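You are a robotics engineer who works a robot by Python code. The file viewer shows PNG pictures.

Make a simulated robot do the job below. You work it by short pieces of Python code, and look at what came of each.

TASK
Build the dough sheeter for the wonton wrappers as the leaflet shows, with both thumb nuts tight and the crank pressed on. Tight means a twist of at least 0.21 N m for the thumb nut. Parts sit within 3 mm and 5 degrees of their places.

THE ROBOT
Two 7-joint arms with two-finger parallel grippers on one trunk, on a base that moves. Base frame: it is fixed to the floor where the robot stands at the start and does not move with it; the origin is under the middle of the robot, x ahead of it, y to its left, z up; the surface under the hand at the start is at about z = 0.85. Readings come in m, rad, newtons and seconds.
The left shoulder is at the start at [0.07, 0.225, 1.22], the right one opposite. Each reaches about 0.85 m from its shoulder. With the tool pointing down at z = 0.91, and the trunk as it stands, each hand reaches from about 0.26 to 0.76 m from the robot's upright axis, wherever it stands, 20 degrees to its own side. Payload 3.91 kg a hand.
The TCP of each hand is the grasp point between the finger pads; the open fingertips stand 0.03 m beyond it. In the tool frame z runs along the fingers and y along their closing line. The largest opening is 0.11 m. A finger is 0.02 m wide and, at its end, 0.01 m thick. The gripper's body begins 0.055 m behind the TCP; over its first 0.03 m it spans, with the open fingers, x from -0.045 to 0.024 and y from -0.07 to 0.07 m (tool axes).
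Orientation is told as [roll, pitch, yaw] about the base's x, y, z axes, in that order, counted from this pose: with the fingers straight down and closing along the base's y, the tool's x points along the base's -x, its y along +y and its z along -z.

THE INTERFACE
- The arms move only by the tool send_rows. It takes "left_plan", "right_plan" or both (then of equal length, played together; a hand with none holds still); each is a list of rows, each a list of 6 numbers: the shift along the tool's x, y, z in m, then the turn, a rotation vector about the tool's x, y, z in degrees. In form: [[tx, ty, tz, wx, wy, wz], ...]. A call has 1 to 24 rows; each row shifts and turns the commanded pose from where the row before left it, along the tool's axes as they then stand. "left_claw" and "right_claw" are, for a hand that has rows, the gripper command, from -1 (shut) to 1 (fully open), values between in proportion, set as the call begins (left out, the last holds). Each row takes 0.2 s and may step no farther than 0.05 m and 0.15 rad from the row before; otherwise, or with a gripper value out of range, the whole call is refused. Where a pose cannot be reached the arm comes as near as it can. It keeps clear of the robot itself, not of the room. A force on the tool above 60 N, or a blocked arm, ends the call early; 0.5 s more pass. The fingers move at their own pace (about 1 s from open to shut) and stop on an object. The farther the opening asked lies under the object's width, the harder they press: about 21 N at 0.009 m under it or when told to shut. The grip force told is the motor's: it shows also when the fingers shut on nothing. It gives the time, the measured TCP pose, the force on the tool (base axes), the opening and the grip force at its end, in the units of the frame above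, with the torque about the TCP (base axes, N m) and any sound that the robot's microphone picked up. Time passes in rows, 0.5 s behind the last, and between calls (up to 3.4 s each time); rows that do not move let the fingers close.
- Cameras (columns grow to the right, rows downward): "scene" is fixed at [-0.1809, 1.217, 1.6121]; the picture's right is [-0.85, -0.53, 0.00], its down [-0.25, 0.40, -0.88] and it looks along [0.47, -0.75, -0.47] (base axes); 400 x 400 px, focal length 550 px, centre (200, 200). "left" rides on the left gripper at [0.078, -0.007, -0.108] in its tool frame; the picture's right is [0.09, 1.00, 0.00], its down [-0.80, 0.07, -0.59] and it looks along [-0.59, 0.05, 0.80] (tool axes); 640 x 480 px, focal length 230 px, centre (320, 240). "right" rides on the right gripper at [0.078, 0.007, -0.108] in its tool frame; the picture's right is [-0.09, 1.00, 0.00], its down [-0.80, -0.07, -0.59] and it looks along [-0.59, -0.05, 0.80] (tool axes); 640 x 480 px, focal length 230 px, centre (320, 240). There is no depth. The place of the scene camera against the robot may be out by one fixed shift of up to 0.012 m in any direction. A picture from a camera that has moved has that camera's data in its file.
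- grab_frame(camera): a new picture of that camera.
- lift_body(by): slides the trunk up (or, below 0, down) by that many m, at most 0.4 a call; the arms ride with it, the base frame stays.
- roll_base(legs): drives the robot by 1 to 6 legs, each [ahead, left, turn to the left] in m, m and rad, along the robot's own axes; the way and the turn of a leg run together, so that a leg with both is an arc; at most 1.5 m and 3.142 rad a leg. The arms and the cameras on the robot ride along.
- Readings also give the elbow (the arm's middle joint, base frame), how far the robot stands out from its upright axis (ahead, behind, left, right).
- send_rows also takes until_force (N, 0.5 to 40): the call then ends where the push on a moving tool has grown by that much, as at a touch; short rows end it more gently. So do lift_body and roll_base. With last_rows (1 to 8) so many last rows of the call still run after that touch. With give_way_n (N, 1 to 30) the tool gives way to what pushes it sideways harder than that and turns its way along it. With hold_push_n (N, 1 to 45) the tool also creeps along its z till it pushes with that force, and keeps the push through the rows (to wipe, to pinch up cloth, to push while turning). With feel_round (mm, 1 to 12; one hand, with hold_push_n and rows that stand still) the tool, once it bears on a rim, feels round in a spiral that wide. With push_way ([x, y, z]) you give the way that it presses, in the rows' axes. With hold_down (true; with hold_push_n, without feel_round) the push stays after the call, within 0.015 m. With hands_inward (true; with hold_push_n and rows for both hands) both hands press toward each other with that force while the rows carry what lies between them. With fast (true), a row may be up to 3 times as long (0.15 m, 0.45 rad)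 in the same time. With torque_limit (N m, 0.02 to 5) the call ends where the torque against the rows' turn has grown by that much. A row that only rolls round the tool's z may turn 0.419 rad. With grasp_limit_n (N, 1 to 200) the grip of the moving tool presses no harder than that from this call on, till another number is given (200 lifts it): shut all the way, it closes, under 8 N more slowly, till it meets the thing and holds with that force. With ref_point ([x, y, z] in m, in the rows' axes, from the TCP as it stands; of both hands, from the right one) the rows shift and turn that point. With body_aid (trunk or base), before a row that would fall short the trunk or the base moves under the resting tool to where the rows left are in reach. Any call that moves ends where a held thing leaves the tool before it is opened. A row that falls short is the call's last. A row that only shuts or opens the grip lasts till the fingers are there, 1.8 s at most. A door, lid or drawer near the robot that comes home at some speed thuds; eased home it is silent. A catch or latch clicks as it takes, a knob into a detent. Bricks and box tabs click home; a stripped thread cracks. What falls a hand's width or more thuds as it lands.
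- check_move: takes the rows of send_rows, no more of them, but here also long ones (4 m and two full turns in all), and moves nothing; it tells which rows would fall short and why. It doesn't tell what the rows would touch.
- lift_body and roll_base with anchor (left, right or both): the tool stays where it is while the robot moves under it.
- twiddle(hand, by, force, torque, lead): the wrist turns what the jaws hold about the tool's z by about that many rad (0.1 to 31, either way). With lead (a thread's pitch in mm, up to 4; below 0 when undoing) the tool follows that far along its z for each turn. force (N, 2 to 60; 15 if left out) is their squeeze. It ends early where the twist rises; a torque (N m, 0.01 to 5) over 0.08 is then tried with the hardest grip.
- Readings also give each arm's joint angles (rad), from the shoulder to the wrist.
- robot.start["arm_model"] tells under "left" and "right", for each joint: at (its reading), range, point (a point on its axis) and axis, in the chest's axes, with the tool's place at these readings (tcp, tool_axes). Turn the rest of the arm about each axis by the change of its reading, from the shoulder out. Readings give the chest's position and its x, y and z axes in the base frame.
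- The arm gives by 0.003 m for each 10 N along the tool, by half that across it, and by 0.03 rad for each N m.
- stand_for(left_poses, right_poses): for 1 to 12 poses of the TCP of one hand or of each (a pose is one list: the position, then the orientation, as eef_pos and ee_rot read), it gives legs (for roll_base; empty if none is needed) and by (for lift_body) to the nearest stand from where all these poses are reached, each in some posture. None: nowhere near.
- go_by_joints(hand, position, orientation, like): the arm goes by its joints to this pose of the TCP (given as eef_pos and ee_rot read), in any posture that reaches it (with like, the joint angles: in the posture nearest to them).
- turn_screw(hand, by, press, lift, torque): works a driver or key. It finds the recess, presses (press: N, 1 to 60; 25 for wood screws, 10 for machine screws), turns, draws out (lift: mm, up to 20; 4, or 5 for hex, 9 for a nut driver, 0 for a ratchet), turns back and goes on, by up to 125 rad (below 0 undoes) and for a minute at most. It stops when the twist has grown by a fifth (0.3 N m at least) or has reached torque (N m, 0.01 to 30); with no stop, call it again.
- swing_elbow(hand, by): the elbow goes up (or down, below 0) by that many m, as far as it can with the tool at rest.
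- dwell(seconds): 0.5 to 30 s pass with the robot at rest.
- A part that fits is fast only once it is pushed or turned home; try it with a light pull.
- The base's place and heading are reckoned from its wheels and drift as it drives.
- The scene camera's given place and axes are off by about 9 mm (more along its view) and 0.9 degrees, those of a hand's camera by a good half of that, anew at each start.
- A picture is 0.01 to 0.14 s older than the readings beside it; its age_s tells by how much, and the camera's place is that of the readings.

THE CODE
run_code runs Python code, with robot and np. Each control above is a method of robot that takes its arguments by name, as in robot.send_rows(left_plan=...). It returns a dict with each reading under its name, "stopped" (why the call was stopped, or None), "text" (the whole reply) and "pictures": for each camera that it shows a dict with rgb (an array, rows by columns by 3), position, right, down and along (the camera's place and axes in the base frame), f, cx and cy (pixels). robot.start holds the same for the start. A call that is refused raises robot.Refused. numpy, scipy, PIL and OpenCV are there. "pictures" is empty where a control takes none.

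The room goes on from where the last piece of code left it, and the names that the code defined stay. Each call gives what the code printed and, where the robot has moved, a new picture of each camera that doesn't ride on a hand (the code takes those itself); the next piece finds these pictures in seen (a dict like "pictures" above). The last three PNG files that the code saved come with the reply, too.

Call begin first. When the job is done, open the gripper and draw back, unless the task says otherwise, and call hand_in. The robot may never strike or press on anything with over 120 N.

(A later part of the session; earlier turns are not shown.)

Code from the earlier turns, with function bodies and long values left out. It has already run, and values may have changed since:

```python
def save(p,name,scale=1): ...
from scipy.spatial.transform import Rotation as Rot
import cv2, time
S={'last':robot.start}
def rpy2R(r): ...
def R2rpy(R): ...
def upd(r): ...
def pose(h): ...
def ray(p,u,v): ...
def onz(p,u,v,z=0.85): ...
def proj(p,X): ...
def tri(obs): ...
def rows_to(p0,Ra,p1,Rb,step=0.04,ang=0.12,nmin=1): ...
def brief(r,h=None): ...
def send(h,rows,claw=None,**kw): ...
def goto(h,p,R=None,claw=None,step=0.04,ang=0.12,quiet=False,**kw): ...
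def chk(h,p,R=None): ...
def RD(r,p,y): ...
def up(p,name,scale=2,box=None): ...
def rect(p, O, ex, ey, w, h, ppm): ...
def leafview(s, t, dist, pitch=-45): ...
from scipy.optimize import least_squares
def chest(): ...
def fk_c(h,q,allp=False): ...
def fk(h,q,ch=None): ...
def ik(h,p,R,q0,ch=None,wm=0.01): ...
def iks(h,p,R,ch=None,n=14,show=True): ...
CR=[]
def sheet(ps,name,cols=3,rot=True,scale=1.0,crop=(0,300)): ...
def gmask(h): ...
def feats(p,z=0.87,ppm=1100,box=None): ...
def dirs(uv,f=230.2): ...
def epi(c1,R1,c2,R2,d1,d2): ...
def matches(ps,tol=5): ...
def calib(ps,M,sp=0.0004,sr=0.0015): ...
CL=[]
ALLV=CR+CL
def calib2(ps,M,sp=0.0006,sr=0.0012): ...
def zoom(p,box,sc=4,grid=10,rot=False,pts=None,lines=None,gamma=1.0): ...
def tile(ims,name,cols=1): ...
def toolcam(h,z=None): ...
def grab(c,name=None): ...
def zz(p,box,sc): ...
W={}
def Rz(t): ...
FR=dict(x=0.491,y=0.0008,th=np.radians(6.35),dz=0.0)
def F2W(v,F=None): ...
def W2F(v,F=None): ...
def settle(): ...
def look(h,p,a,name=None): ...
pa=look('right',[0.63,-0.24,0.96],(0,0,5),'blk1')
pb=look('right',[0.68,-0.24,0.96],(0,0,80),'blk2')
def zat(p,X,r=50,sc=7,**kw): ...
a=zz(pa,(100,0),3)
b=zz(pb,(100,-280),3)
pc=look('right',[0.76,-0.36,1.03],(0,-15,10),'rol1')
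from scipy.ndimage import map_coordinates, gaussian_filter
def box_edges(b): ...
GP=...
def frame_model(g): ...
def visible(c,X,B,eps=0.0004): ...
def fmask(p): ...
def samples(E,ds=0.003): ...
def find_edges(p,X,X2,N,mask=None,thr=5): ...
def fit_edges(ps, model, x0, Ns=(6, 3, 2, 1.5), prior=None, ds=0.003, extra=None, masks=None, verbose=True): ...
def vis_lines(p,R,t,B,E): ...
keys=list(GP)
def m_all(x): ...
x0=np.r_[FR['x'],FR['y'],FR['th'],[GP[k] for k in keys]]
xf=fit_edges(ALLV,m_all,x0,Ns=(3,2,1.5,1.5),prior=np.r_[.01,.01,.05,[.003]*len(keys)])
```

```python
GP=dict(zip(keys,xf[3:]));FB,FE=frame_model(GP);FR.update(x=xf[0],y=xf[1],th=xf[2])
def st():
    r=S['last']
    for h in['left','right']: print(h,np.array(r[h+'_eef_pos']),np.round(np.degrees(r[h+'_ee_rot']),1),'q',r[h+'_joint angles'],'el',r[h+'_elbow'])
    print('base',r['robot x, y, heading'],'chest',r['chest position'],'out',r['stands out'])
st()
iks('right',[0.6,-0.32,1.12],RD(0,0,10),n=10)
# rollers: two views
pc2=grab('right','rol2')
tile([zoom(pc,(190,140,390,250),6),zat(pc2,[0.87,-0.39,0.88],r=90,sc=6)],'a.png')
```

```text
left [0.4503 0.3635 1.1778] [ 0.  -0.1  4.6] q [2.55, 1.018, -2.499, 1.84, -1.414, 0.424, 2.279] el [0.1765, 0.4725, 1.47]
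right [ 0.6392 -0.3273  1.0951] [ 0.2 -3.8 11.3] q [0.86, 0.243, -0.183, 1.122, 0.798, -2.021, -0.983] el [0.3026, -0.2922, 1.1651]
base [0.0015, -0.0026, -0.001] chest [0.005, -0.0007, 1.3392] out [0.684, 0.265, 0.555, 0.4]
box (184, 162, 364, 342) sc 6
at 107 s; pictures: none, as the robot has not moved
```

View /workdir/runs/start0/a.png

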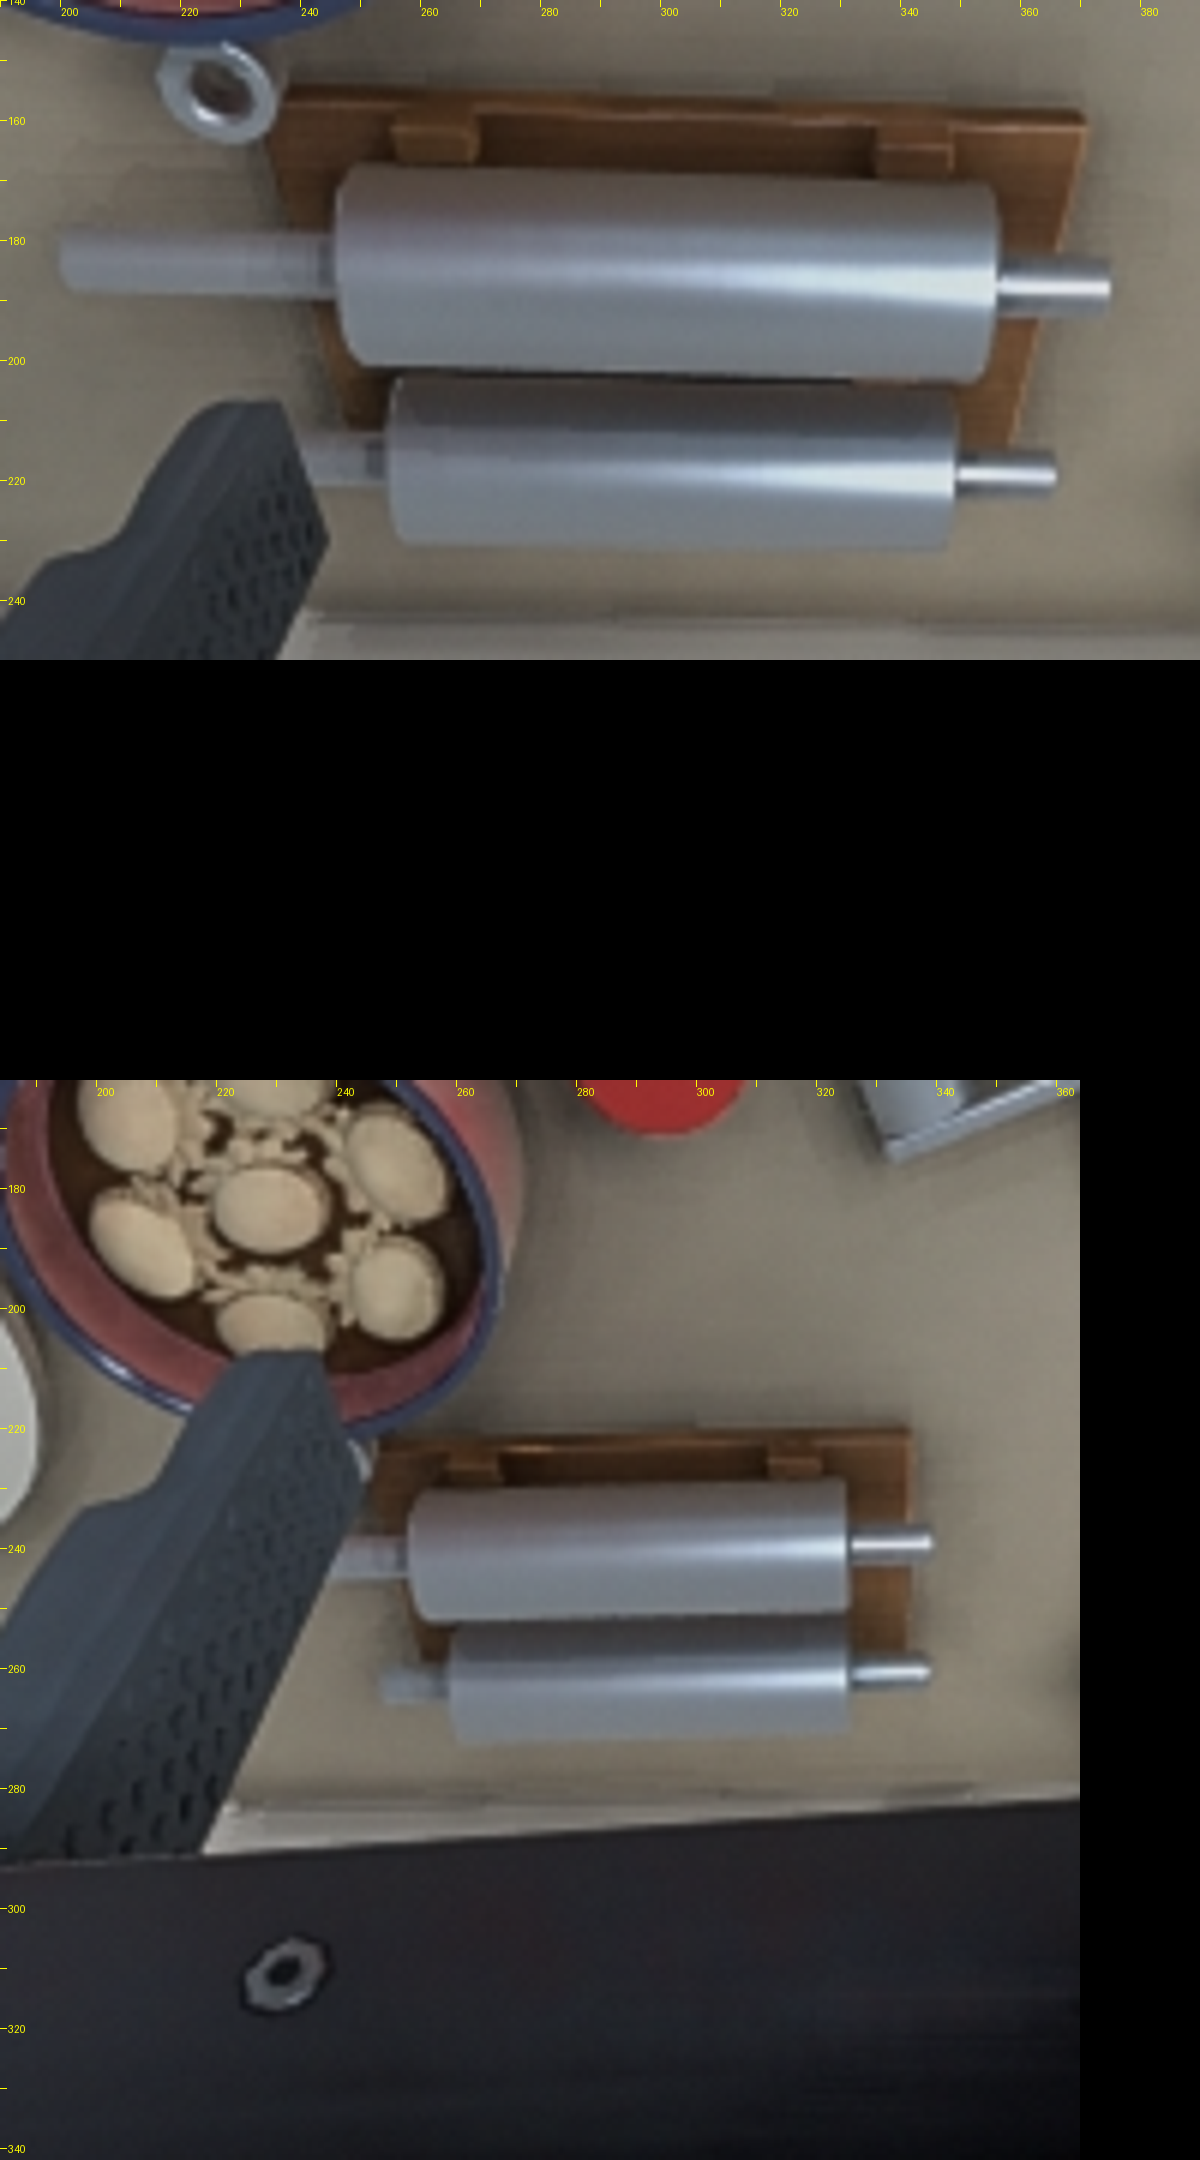

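```python
import os; print(os.getcwd(), [(f,os.path.getmtime(f)) for f in os.listdir('.') if f.endswith('png')])
QR=np.array([2.161, 0.318, -2.21, 1.477, -1.187, 0.595, 2.527]);QL=np.array([2.3,0.6,-2.3,1.5,-1.25,0.5,2.1])
for p_,a_ in [([0.6,-0.32,1.12],(0,0,10)),([0.58,-0.25,1.12],(0,0,10)),([0.58,-0.25,1.12],(0,0,96))]:
    print(ik('right',np.array(p_),RD(*a_),QR))
```

```text
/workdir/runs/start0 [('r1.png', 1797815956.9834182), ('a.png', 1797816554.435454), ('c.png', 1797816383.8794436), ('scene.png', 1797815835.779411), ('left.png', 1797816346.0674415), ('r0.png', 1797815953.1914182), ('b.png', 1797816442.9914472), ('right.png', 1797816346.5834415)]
(array([ 1.9945,  0.5524, -2.2968,  1.1242, -1.2774,  0.5322,  1.9154]), np.float64(4.354796318094846e-05), np.float64(0.18868585081994937))
(array([ 2.027 ,  0.5186, -2.2455,  1.3115, -1.249 ,  0.4893,  2.1345]), np.float64(3.355457277757594e-05), np.float64(0.2171166260745181))
(array([ 2.0416,  0.5108, -2.273 ,  1.319 , -1.2269,  0.5058,  0.6465]), np.float64(3.4693566331630004e-05), np.float64(0.23922009078400874))
at 107 s; pictures: none, as the robot has not moved
```

```python
def gbj(h,p,R,like=None):
    kw={} if like is None else {'like':[float(v) for v in like]}
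    r=upd(robot.go_by_joints(hand=h,position=[float(v) for v in p],orientation=[float(v) for v in R2rpy(R)],**kw));brief(r,h);return r
upd(robot.lift_body(by=0.1))
q,_,_=ik('right',np.array([0.58,-0.27,1.22]),RD(0,0,10),QR)
gbj('right',[0.58,-0.27,1.22],RD(0,0,10),q)
upd(robot.lift_body(by=-0.1)); st()
a=zz(pc,(190,140),6);b=zz(pc2,(184,162-180),6)
for k,v in dict(d_short=[a(1111,287),b(933,1542)],d_barL=[a(997,286),b(850,1545)],d_barR=[a(336,262),b(408,1558)],i_short=[a(1057,475),b(930,1671)],i_barR=[a(388,458),b(451,1685)],rackL=[a(1086,126),b(910,1438)]).items():
    W[k],e_=tri(v);print(k,W[k],e_)
```

```text
right pos [ 0.5802 -0.2695  1.2208] rpy [ 0.1 -0.1 10.1] F [0.0, -0.9, -0.5] T [-0.03, -0.04, -0.04] w 0.1098 gf 0.1
left [0.4506 0.3645 1.1789] [-0.1 -0.2  4.6] q [2.545, 1.023, -2.492, 1.84, -1.417, 0.419, 2.279] el [0.1784, 0.4773, 1.4672]
right [ 0.5792 -0.2691  1.1212] [ 0.1 -0.1 10.1] q [2.005, 0.597, -2.182, 1.321, -1.309, 0.429, 2.068] el [0.3083, -0.3802, 1.4373]
base [0.0015, -0.0026, -0.001] chest [0.0062, 0.0002, 1.3402] out [0.632, 0.265, 0.555, 0.46]
d_short [ 0.8176 -0.2731  0.8858] [[0.1, 0.5], [-0.1, -0.3]]
d_barL [ 0.8167 -0.2982  0.8915] [[0.1, 0.3], [-0.1, -0.2]]
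d_barR [ 0.8139 -0.4205  0.9142] [[0.2, 0.1], [-0.1, -0.1]]
i_short [ 0.8753 -0.2643  0.8826] [[0.0, 0.6], [-0.0, -0.4]]
i_barR [ 0.8851 -0.4178  0.8932] [[0.3, 0.8], [-0.2, -0.6]]
rackL [ 0.7975 -0.2818  0.8619] [[0.3, 0.7], [-0.2, -0.4]]
at 117 s; pictures: scene
```

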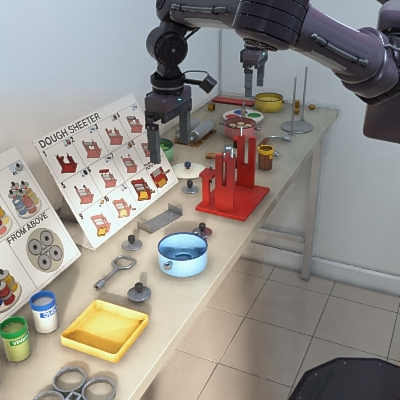

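```python
def chh(bx,by,bt,z): return (np.array([bx+0.005,by,z]),Rz(np.radians(bt)))
def test(h,ch,poses,q0=None):
    q=q0 if q0 is not None else (QR if h=='right' else QL)
    for p_,R_ in poses:
        qq,e_,m=ik(h,np.array(p_),R_,q,ch);print('   ',np.round(p_,3),'err %.3f margin %.2f'%(e_,m),np.round(qq,2),'el',np.round(fk(h,qq,ch)[2][3],2))
def RF(yaw,tiltx=0,tilty=0):
    # tool down with given yaw relative to frame, then tilted about the frame's x / y axes
    return Rz(FR['th'])@Rot.from_euler('y',tilty,degrees=True).as_matrix()@Rot.from_euler('x',tiltx,degrees=True).as_matrix()@RD(0,0,yaw)
for b in [(0.2,-0.1,0,1.30),(0.2,-0.1,0,1.24),(0.2,-0.05,-10,1.28)]:
    print(b);test('right',chh(*b),[((0.838,-0.36,0.90),RD(0,0,103)),((0.898,-0.35,0.90),RD(0,0,103)),((0.86,-0.36,1.05),RD(0,0,103))])
print('insert')
for b in [(0,0,0,1.34),(0,0,0,1.28),(0,0.1,0,1.34)]:
    print(b);test('right',chh(*b),[(F2W([-0.01,0,1.09]),RF(90,0,-30)),(F2W([-0.01,0,0.965]),RF(90,0,-30)),(F2W([0,0,0.965]),RF(90,0,0)),(F2W([0.01,0,0.965]),RF(90,0,30))])
```

```text
(0.2, -0.1, 0, 1.3)
    [ 0.838 -0.36   0.9  ] err 0.000 margin 0.32 [ 1.46  0.24 -2.12  0.56 -1.15  0.42  0.21] el [ 0.56 -0.38  1.26]
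    [ 0.898 -0.35   0.9  ] err 0.248 margin 0.00 [ 1.4   0.04 -2.57  0.27 -0.88  0.84  0.43] el [ 0.56 -0.33  1.23]
    [ 0.86 -0.36  1.05] err 0.000 margin 0.15 [ 1.8   0.2  -2.42  0.68 -1.21  0.75  0.29] el [ 0.56 -0.37  1.35]
(0.2, -0.1, 0, 1.24)
    [ 0.838 -0.36   0.9  ] err 0.000 margin 0.27 [ 1.61  0.32 -2.15  0.75 -1.2   0.44  0.27] el [ 0.56 -0.4   1.24]
    [ 0.898 -0.35   0.9  ] err 0.171 margin 0.00 [ 1.52  0.04 -2.57  0.31 -1.    0.88  0.36] el [ 0.57 -0.33  1.21]
    [ 0.86 -0.36  1.05] err 0.000 margin 0.01 [ 1.93  0.17 -2.55  0.72 -1.2   0.92  0.31] el [ 0.55 -0.36  1.33]
(0.2, -0.05, -10, 1.28)
    [ 0.838 -0.36   0.9  ] err 0.106 margin 0.00 [ 1.45 -0.04 -2.57  0.3  -0.96  0.85  0.3 ] el [ 0.52 -0.31  1.23]
    [ 0.898 -0.35   0.9  ] err 0.544 margin 0.00 [ 1.44 -0.06 -2.57  0.27 -0.86  0.82  0.38] el [ 0.52 -0.31  1.23]
    [ 0.86 -0.36  1.05] err 0.203 margin 0.00 [ 1.73 -0.03 -2.57  0.41 -1.17  0.96  0.19] el [ 0.53 -0.31  1.31]
insert
(0, 0, 0, 1.34)
    [ 0.481 -0.     1.09 ] err 0.000 margin 0.36 [ 1.96  0.21 -2.01  1.92 -1.11 -0.28  1.57] el [ 0.35 -0.27  1.45]
    [ 0.481 -0.     0.965] err 0.000 margin 0.35 [ 1.38  0.3  -1.82  1.73 -1.12 -0.72  1.22] el [ 0.36 -0.3   1.28]
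    [0.491 0.001 0.965] err 0.000 margin 0.34 [ 1.62  0.08 -2.04  1.34 -1.13  0.15  1.17] el [ 0.37 -0.23  1.35]
    [0.501 0.002 0.965] err 0.168 margin 0.00 [ 1.55 -0.34 -2.57  0.64 -1.24  1.15  0.84] el [ 0.35 -0.11  1.32]
(0, 0, 0, 1.28)
    [ 0.481 -0.     1.09 ] err 0.000 margin 0.36 [ 2.14  0.22 -2.    1.96 -1.11 -0.11  1.6 ] el [ 0.32 -0.27  1.44]
    [ 0.481 -0.     0.965] err 0.000 margin 0.35 [ 1.71  0.24 -1.98  1.84 -1.12 -0.49  1.46] el [ 0.36 -0.28  1.31]
    [0.491 0.001 0.965] err 0.000 margin 0.35 [ 1.8   0.09 -2.08  1.45 -1.11  0.29  1.26] el [ 0.36 -0.23  1.34]
    [0.501 0.002 0.965] err 0.110 margin 0.00 [ 1.71 -0.34 -2.57  0.76 -1.25  1.25  0.86] el [ 0.35 -0.12  1.3 ]
(0, 0.1, 0, 1.34)
    [ 0.481 -0.     1.09 ] err 0.000 margin 0.34 [ 1.9   0.61 -1.98  2.1  -1.13 -0.39  1.33] el [ 0.31 -0.28  1.42]
    [ 0.481 -0.     0.965] err 0.000 margin 0.52 [ 1.41  0.65 -1.88  1.92 -0.95 -0.71  1.  ] el [ 0.32 -0.29  1.3 ]
    [0.491 0.001 0.965] err 0.000 margin 0.35 [ 1.64  0.38 -2.05  1.53 -1.12  0.08  1.05] el [ 0.35 -0.22  1.35]
    [0.501 0.002 0.965] err 0.001 margin 0.00 [ 1.57 -0.16 -2.57  0.72 -1.33  1.09  0.63] el [ 0.36 -0.07  1.32]
at 117 s; pictures: none, as the robot has not moved
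```

```python
tile([zoom(CR[6],(400,20,640,220),4,gamma=0.45,grid=20,pts=[proj(CR[6],[x,y,z]) for x in(0.05,) for y in(-0.05,0.05) for z in(0.3,0.5,0.7,0.85)]),zoom(CL[6],(0,0,240,200),4,gamma=0.45,grid=20,pts=[proj(CL[6],[x,y,z]) for x in(0.05,) for y in(-0.05,0.05) for z in(0.3,0.5,0.7,0.85)])],'a.png',2)
print(onz(CR[0],320,5,0.853),onz(CL[1],*(130+990/6,30),0.853),onz(CL[1],*(130+1500/6,30+80/6),0.853))
```

```text
[ 0.4114 -0.1275  0.853 ] [0.3922 0.0001 0.853 ] [0.3802 0.1123 0.853 ]
at 117 s; pictures: a.png
```

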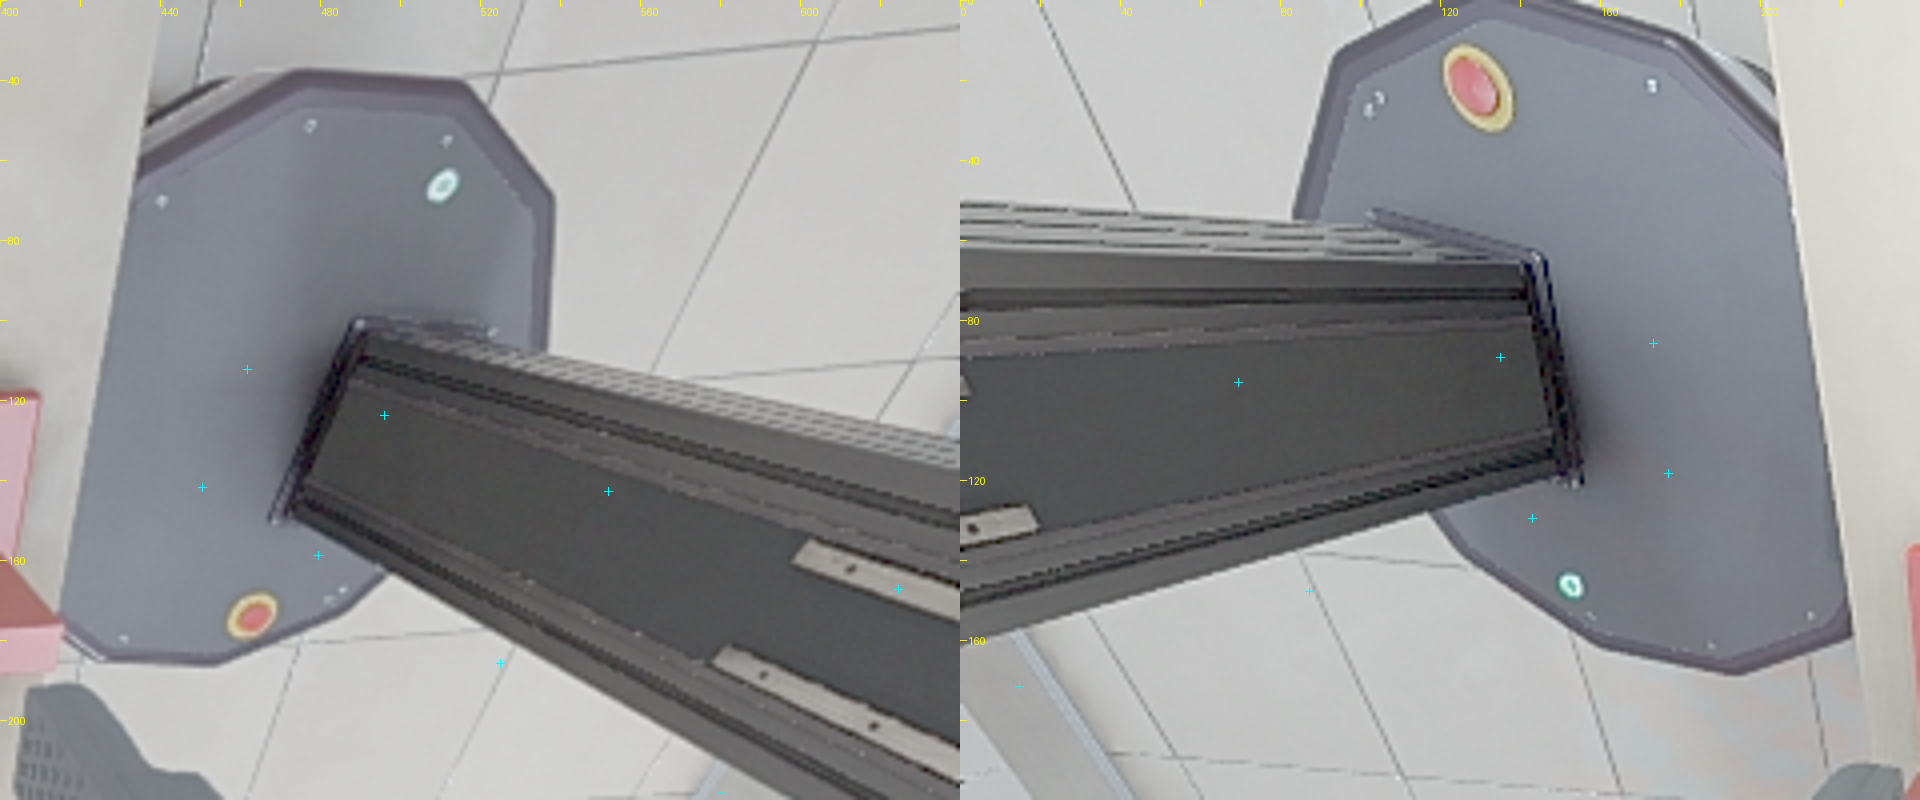

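```python
o,d=ray(seen['scene'],362,132)
for y in(0.15,0.05,-0.05): print(o+d*(y-o[1])/d[1])
test('left',chest(),[((0.40,0.28,1.2),RD(0,0,-20)),((0.38,0.25,1.2),RD(0,-10,-20)),((0.36,0.3,1.22),RD(0,-15,-20))])
goto('left',[0.38,0.28,1.21],RD(0,-10,-20))
goto('right',[0.55,-0.26,1.13],RD(0,0,103))
def drive(x,y,th):
    bx,by,bt=S['last']['robot x, y, heading'];th=np.radians(th)
    d=Rz(bt).T@np.array([x-bx,y-by,0]);legs=[]
    if np.linalg.norm(d)>0.002: legs.append([float(d[0]),float(d[1]),0.0])
    if abs(th-bt)>0.01: legs.append([0.0,0.0,float(th-bt)])
    r=upd(robot.roll_base(legs=legs));print('base',r['robot x, y, heading'],r['stopped']);return r
r=drive(0.27,-0.12,0); st(); print(r['text'][-400:])
```

```text
[0.1032 0.15   1.2062]
[0.1298 0.05   1.1681]
[ 0.1565 -0.05    1.1301]
    [0.4  0.28 1.2 ] err 0.000 margin 0.04 [ 2.58  0.99 -2.34  2.11 -1.43  0.48  2.17] el [0.18 0.47 1.48]
    [0.38 0.25 1.2 ] err 0.000 margin 0.02 [ 2.48  1.17 -2.11  2.32 -1.45  0.34  2.33] el [0.16 0.49 1.44]
    [0.36 0.3  1.22] err 0.129 margin 0.00 [ 2.97  1.31 -2.52  2.36 -1.47  0.35  2.18] el [0.1  0.51 1.42]
left pos [0.3797 0.2784 1.2097] rpy [ -0.1  -9.9 -19.7] F [-0.6, 0.2, 0.7] T [-0.02, 0.01, -0.03] w 0.1097 gf 0.1
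right pos [ 0.5514 -0.2612  1.1303] rpy [  0.1   0.2 103. ] F [-0.3, 0.2, 0.0] T [0.02, 0.0, -0.05] w 0.1098 gf 0.1
base [0.2724, -0.12, -0.001] None
left [0.652  0.1576 1.2081] [ -0.1  -9.8 -19.7] q [2.735, 1.21, -2.337, 2.311, -1.454, 0.384, 2.234] el [0.3994, 0.3813, 1.4435]
right [ 0.8225 -0.3797  1.1291] [  0.3   0.1 102.8] q [2.145, 0.621, -2.299, 1.515, -1.229, 0.475, 0.583] el [0.5585, -0.5071, 1.4698]
base [0.2724, -0.12, -0.001] chest [0.2796, -0.12, 1.3398] out [0.624, 0.265, 0.575, 0.47]
grip_width: 0.1098
right_grip_force: 0.2
right_joint angles: [2.145, 0.621, -2.299, 1.515, -1.229, 0.475, 0.583]
right_elbow: [0.5585, -0.5071, 1.4698]
trunk travel left (down, up): [-0.835, 0.105]
robot x, y, heading: [0.2724, -0.12, -0.001]
stands out: [0.624, 0.265, 0.575, 0.47]
chest position: [0.2796, -0.12, 1.3398]
chest axes: [[1.0, 0.0, -0.0071], [0.0, 1.0, 0.0009], [0.0071, -0.0009, 1.0]]
at 123 s; pictures: scene
```

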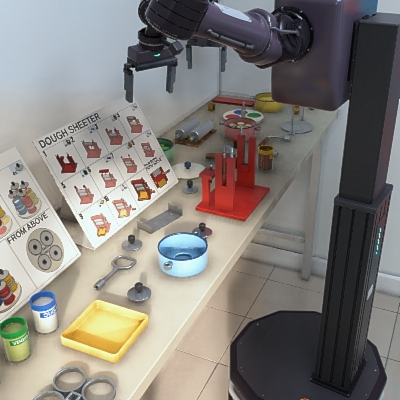

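```python
pa=look('right',[0.86,-0.32,1.02],(0,0,103),'rolA')
pb=look('right',[0.85,-0.36,1.02],(0,0,13),'rolB')
zoom(pa,(220,0,420,280),5,gamma=0.8).save('a.png');zoom(pb,(160,60,460,240),5,gamma=0.8).save('b.png')
```

```text
right pos [ 0.8598 -0.3187  1.0214] rpy [ -0.1  -0.2 102.8] F [0.0, -0.8, 0.6] T [-0.02, 0.0, 0.0] w 0.1098 gf 0.0
right pos [ 0.8502 -0.3612  1.0203] rpy [-0.2 -0.1 13.2] F [0.2, 0.5, -0.3] T [0.0, -0.02, -0.01] w 0.1098 gf 0.1
at 129 s; pictures: scene, a.png, b.png
```

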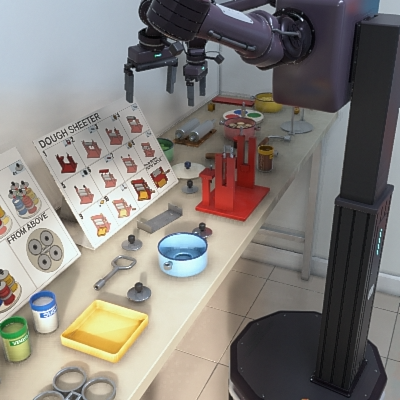

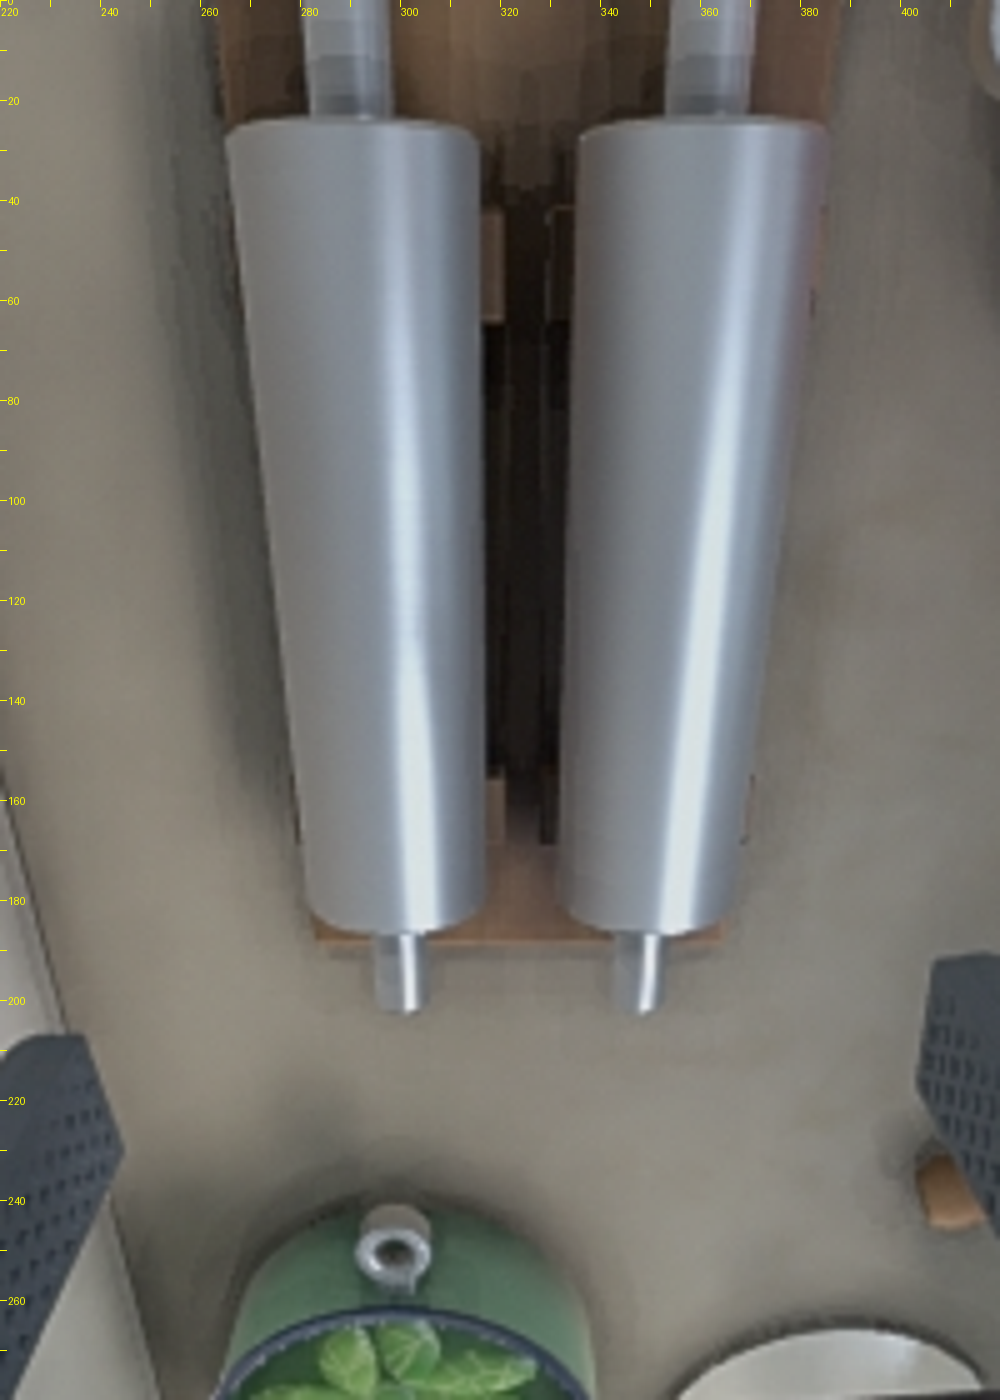

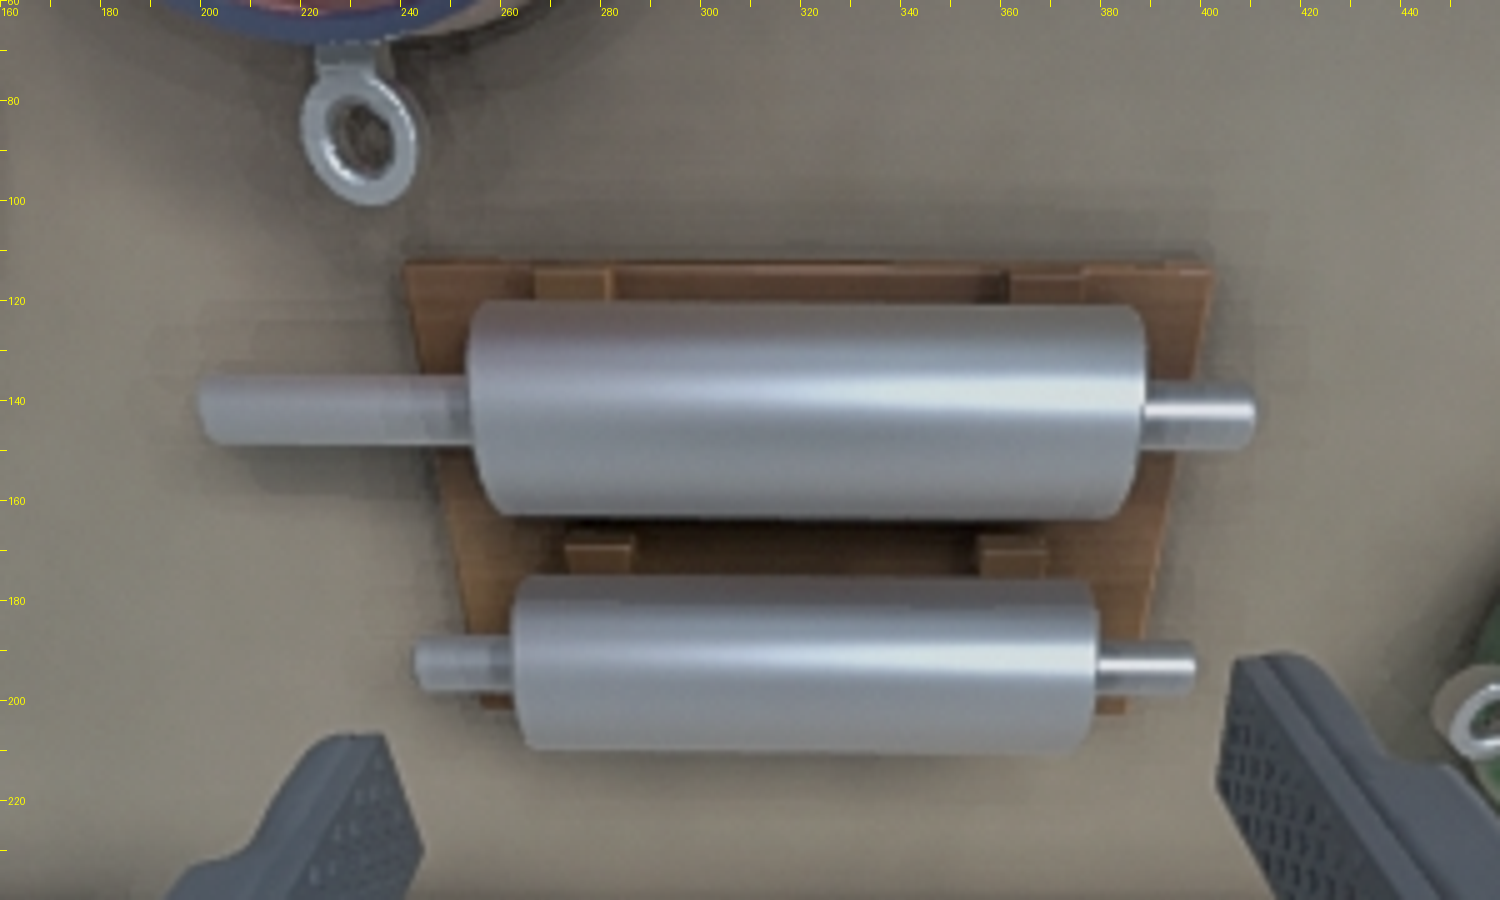

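```python
def cyl_contour(c,ax,r,s0,s1,cam,caps=(1,1),n=24,sides=True):
    ax=ax/np.linalg.norm(ax);v=cam-c;v=v-(v@ax)*ax;D=np.linalg.norm(v);e1=v/D;e2=np.cross(ax,e1);al=np.arccos(min(r/D,1));X=[];X2=[]
    if sides:
        for sg in(-1,1):
            for s in np.linspace(s0,s1,n+2)[1:-1]:
                q=c+ax*s+r*(np.cos(al)*e1+sg*np.sin(al)*e2);X.append(q);X2.append(q+ax*1e-3)
    for s,cp in zip((s0,s1),caps):
        if not cp: continue
        for t in (np.linspace(-al,al,14)[1:-1] if cp==1 else np.linspace(0,2*np.pi,28,endpoint=False)):
            X.append(c+ax*s+r*(np.cos(t)*e1+np.sin(t)*e2));X2.append(c+ax*s+r*(np.cos(t+.02)*e1+np.sin(t+.02)*e2))
    return np.array(X),np.array(X2)
def fit_contour(ps,cont,x0,Ns=(6,3,2,1.5),prior=None,masks=None,thr=4):
    x=np.array(x0,float);x0=x.copy()
    for N in Ns:
        ob=[]
        for k,p in enumerate(ps):
            ok,u,n,w=find_edges(p,*cont(x,p),N,None if masks is None else masks[k],thr=thr);ob.append((p,ok,u[ok],n[ok],w[ok]))
        def f(x):
            r=np.concatenate([((proj(p,cont(x,p)[0][ok])-u)*n).sum(1)*w for p,ok,u,n,w in ob])
            return r if prior is None else np.r_[r,(x-x0)/prior*0.3]
        s=least_squares(f,x,loss='cauchy',f_scale=max(0.4,N/5),x_scale=0.001);x=s.x
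    print('fit n',len(s.fun),'med px %.2f'%np.median(np.abs(s.fun)));return x
def cat(*cs): return np.vstack([c[0] for c in cs]),np.vstack([c[1] for c in cs])
def dots(p,X): return [[u,u+0.15] for u in proj(p,X)]
def rack(x,p):
    c=x[:3];ax=np.array([-np.sin(x[3]),np.cos(x[3]),0]);sd=np.array([ax[1],-ax[0],0]);r,L,g,rs,a1,a2=x[4:10];cam=p['position']
    return cat(cyl_contour(c,ax,r,-L,L,cam),cyl_contour(c+sd*g,ax,r,-L,L,cam),cyl_contour(c,ax,rs,L+0.006,a1,cam,(0,1),6),cyl_contour(c,ax,rs,-a2,-L-0.006,cam,(1,0),10),cyl_contour(c+sd*g,ax,rs,L+0.006,a1,cam,(0,1),6),cyl_contour(c+sd*g,ax,rs,-a1,-L-0.006,cam,(1,0),6))
a=zz(pa,(220,0),5);b=zz(pb,(160,60),5)
d1=tri([a(637,1002),b(1253,416)])[0];d2=tri([a(402,1002),b(1195,668)])[0];d3=onz(*b(203,410),d1[2]);print(d1,d2,d3)
ax=(d1-d3)/np.linalg.norm(d1-d3);hd=np.arctan2(-ax[0],ax[1])
x0=np.r_[d1-ax*0.089,hd,0.02,0.065,np.linalg.norm(d2-d1),0.0065,0.089,0.12]
xr=fit_contour([pa,pb],rack,x0,prior=np.array([.005]*3+[.05]+[.004]*6));print(xr,np.degrees(xr[3]))
zoom(pa,(220,0,420,280),5,gamma=0.8,pts=proj(pa,rack(xr,pa)[0])).save('a.png');zoom(pb,(160,60,460,240),5,gamma=0.8,pts=proj(pb,rack(xr,pb)[0])).save('b.png')
```

```text
[ 0.8214 -0.272   0.878 ] [ 0.8779 -0.264   0.877 ] [ 0.8504 -0.4867  0.878 ]
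fit n 433 med px 0.12
[ 0.8336 -0.3627  0.8789  0.1325  0.0203  0.0637  0.0562  0.0065  0.0895  0.122 ] 7.59146639854464
at 129 s; pictures: a.png, b.png
```

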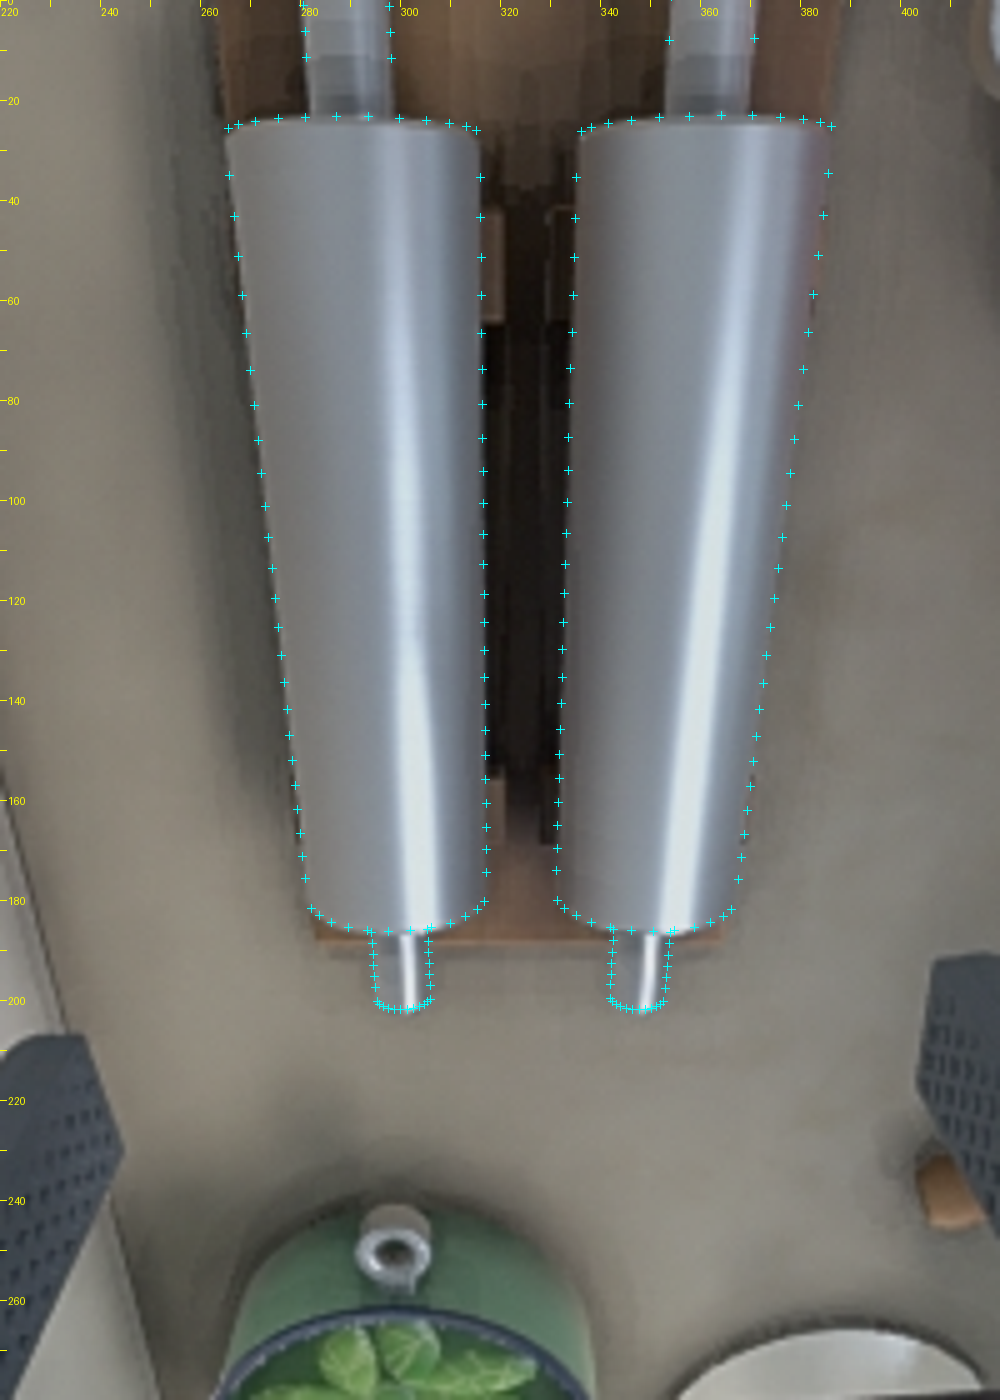

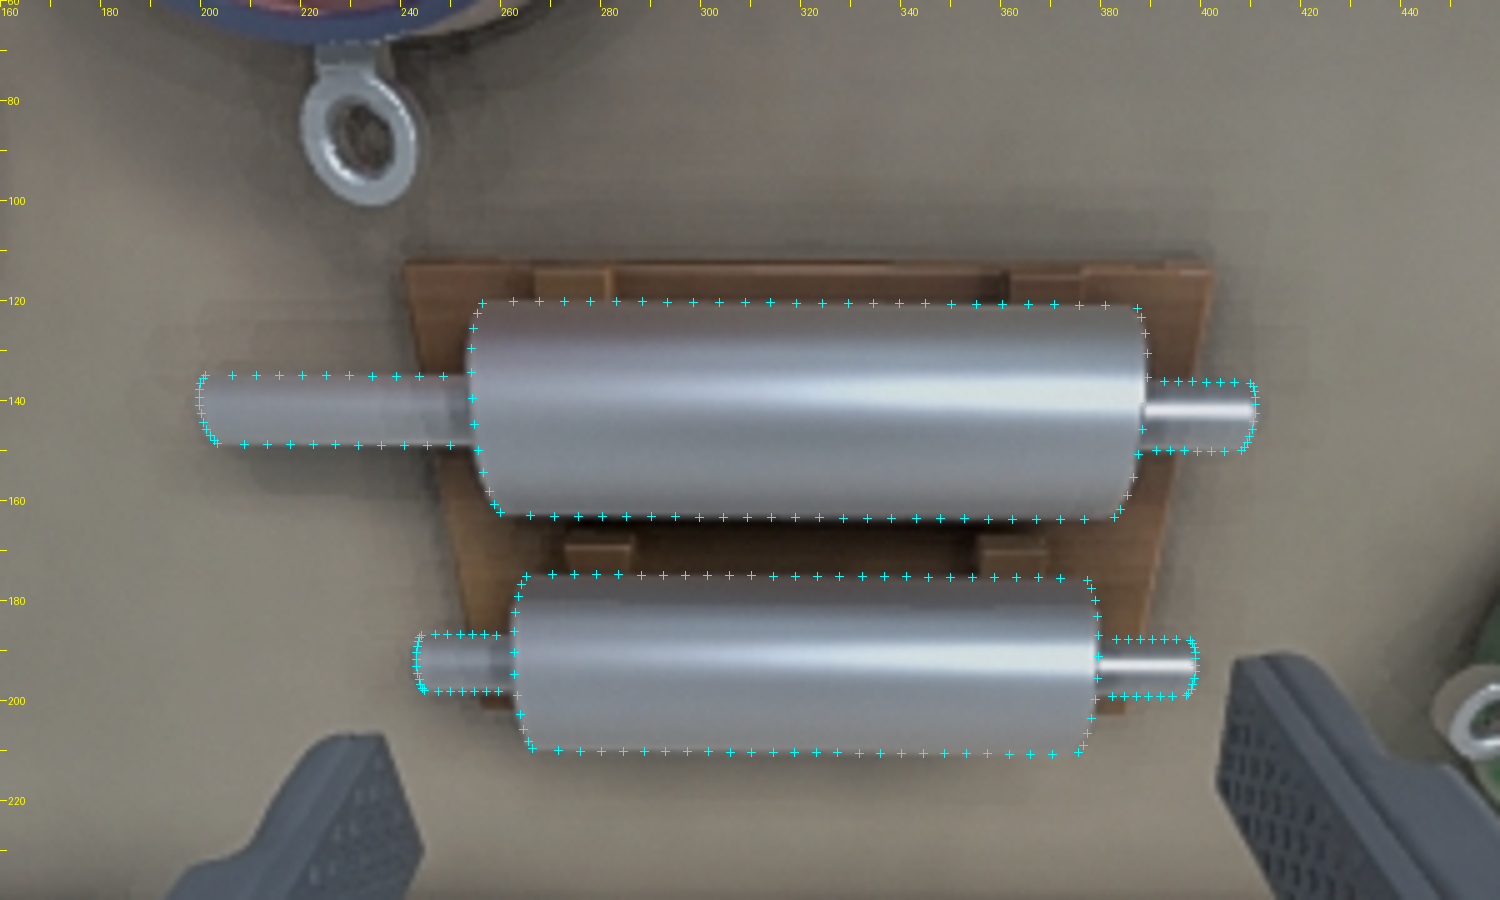

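```python
def claw_of(w): return float(np.clip(w/0.055-1,-1,1))
def hold(h,n=1,claw=None,**kw): return send(h,[[0,0,0,0,0,0]]*n,claw,**kw)
def fine(h,p,R=None,tol=0.0006,it=3,**kw):
    p=np.array(p,float)
    if R is None: R=pose(h)[1]
    for k in range(it):
        r=goto(h,p,R,quiet=True,**kw)
        if r['stopped']: break
        q,Rq=pose(h)
        if np.linalg.norm(q-p)<tol and np.linalg.norm(Rot.from_matrix(Rq@R.T).as_rotvec())<0.005: break
    brief(r,h);return r
def push(h,d,f=3,step=0.004,**kw):
    p0,Ra=pose(h);rows=rows_to(p0,Ra,p0+np.array(d),Ra,step=max(step,np.linalg.norm(d)/24+1e-6))
    r=send(h,rows,until_force=f,**kw);brief(r,h);return r
rc=xr[:3];rh=np.degrees(xr[3]);rax=np.array([-np.sin(xr[3]),np.cos(xr[3]),0])
goto('right',[rc[0],rc[1],1.0],RD(0,0,90+rh),claw=-1)
fine('right',rc+[0,0,0.02+0.03+0.012],RD(0,0,90+rh))
r=push('right',[0,0,-0.02],f=2.5,step=0.002);print(r['text'][:300])
goto('right',rc+[0,0,0.075],RD(0,0,90+rh))
```

```text
right pos [ 0.833  -0.3628  0.9982] rpy [-0.1 -0.2 97.7] F [0.6, 0.1, -0.3] T [0.0, -0.02, 0.02] w 0.0002 gf 15.9
right pos [ 0.8344 -0.3634  0.9426] rpy [ 0.2 -0.1 98. ] F [-0.6, -1.4, -0.1] T [0.02, -0.02, -0.02] w 0.0002 gf 15.4
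right pos [ 0.8343 -0.3623  0.9284] rpy [ 0.2 -0.1 98. ] F [0.1, 0.4, 0.0] T [0.01, 0.03, -0.03] w 0.0002 gf 15.4
STOPPED: stopped in row 10 (right hand): the force on the tool changed by as much as was asked; the commanded pose now lies on the row's line, as far along as the tool got
time: 136.5
left_eef_pos: [0.6502, 0.1595, 1.2082]
left_ee_rot: [-0.001, -0.172, -0.343]
left_force: [-0.6, -0.2, -0.2]
left_wrist_torque: [-0.03, 0.0, -0.01]
left_grip_width: 0.1097
left_grip_force: 0.1
left_joint angles: [2.723, 1.208, -2.344, 2.307, -1.443, 0.372, 2.234]
left_elbow: [0.4018, 0.38
right pos [ 0.8327 -0.362   0.9538] rpy [ 0.   0.3 97.5] F [-0.1, 0.9, -0.9] T [-0.01, 0.0, 0.02] w 0.0002 gf 15.2
at 138 s; pictures: scene
```

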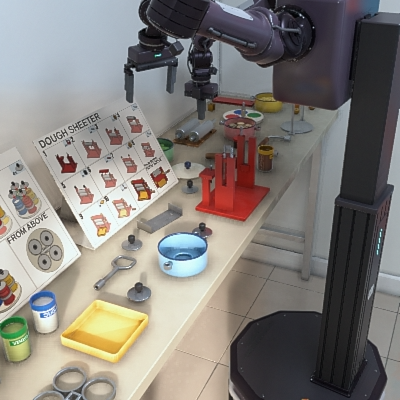

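```python
g=rc-rax*0.0026
Rg=RD(0,0,90+rh)
hold('right',4,claw_of(0.047))
fine('right',g+[0,0,0.056],Rg)
p=grab('right'); zoom(p,(200,40,440,280),4,gamma=0.8).save('a.png')
r=push('right',g+[0,0,0.0205]-pose('right')[0],f=4)
if not r['stopped']:
    r=hold('right',6,-1);brief(r,'right')
```

```text
right pos [ 0.8338 -0.3656  0.932 ] rpy [ 0.1  0.2 97.5] F [-0.5, 0.5, 0.1] T [-0.01, -0.01, 0.01] w 0.0466 gf 0.1
right pos [ 0.8341 -0.365   0.9007] rpy [ 0.1  0.3 97.5] F [0.1, 0.9, -1.2] T [0.01, -0.01, 0.0] w 0.0466 gf 0.1
right pos [ 0.8337 -0.3641  0.9011] rpy [-0.2  0.1 97.5] F [-0.6, 1.3, -0.1] T [-0.09, 0.02, 0.01] w 0.0396 gf 20.8
at 145 s; pictures: scene, a.png
```

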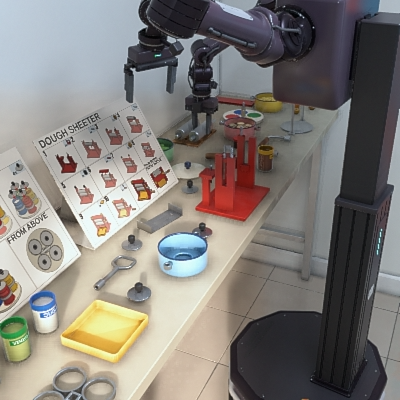

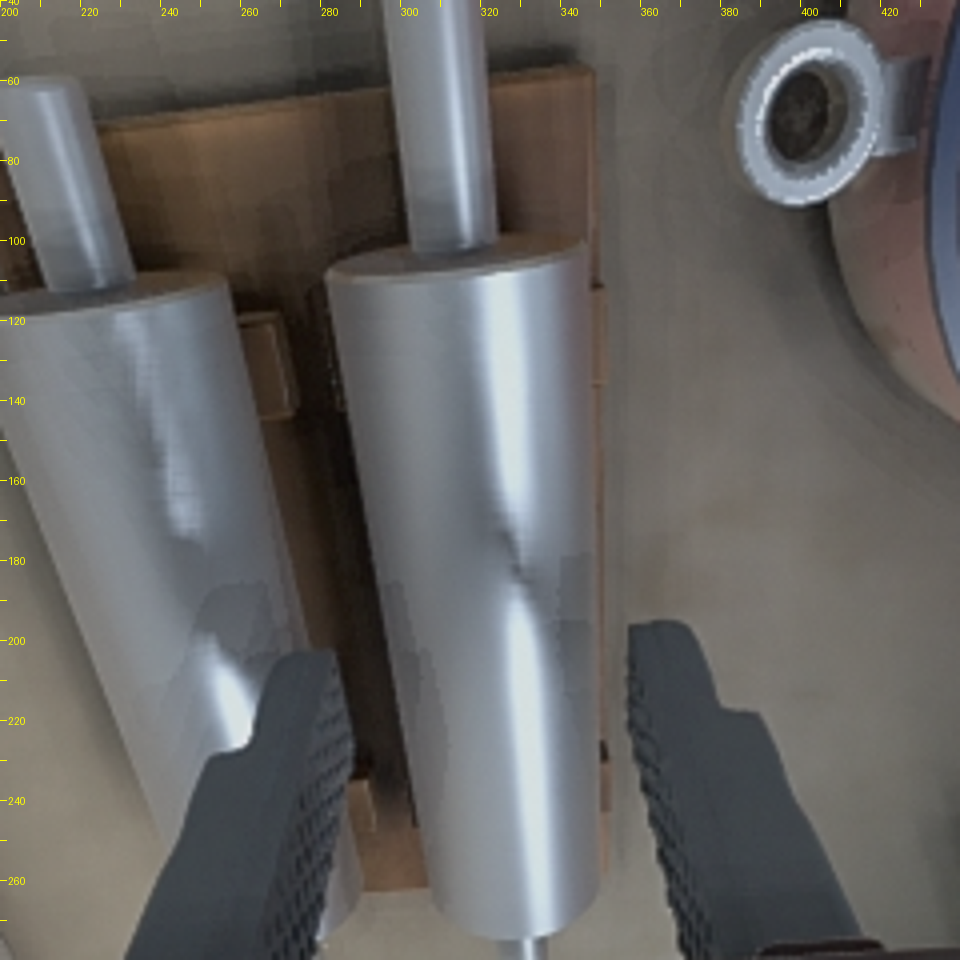

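```python
def rel(h,d,step=0.02,**kw): return goto(h,pose(h)[0]+np.array(d),None,step=step,**kw)
rel('right',[0,0,0.02],step=0.005)
rel('right',[0,0,0.10],step=0.015)
r=upd(robot.dwell(seconds=1));brief(r,'right')
p=grab('right','hold1')
def intool(p):
    q=dict(toolcam(p['hand']));q.update(rgb=p['rgb'],hand=p['hand'],w=p['w']);return q
def roller_t(x,p,a2=0.122):
    c=x[:3];ax=Rot.from_euler('yz',x[3:5]).apply([-1,0,0]);cam=p['position']
    return cat(cyl_contour(c,ax,0.0202,-0.0636,0.0636,cam,(1,0)),cyl_contour(c,ax,0.0064,-a2,-0.075,cam,(1,0),10))
pt=intool(p)
xt=fit_contour([pt],roller_t,[-0.002,0,0.022,0,0],prior=np.array([.003,.001,.003,.05,.02]));print(xt[:3],np.degrees(xt[3:]))
zoom(p,(200,0,440,280),4,gamma=0.8,pts=proj(pt,roller_t(xt,pt)[0])).save('a.png')
```

```text
right pos [ 0.8347 -0.3649  0.9209] rpy [-0.2  0.  97.5] F [0.1, -0.4, -5.4] T [0.03, -0.02, -0.01] w 0.0396 gf 21.1
right pos [ 0.8361 -0.3652  1.0222] rpy [-0.2 -0.1 97.6] F [0.3, 0.1, -5.0] T [0.03, -0.04, 0.0] w 0.0396 gf 20.8
right pos [ 0.8366 -0.3666  1.0228] rpy [-0.1  0.  97.6] F [-0.6, 0.9, -6.1] T [0.01, -0.01, -0.01] w 0.0396 gf 20.7
fit n 51 med px 0.10
[-0.0021 -0.0002  0.0221] [0.3484 0.0583]
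at 149 s; pictures: scene, a.png
```

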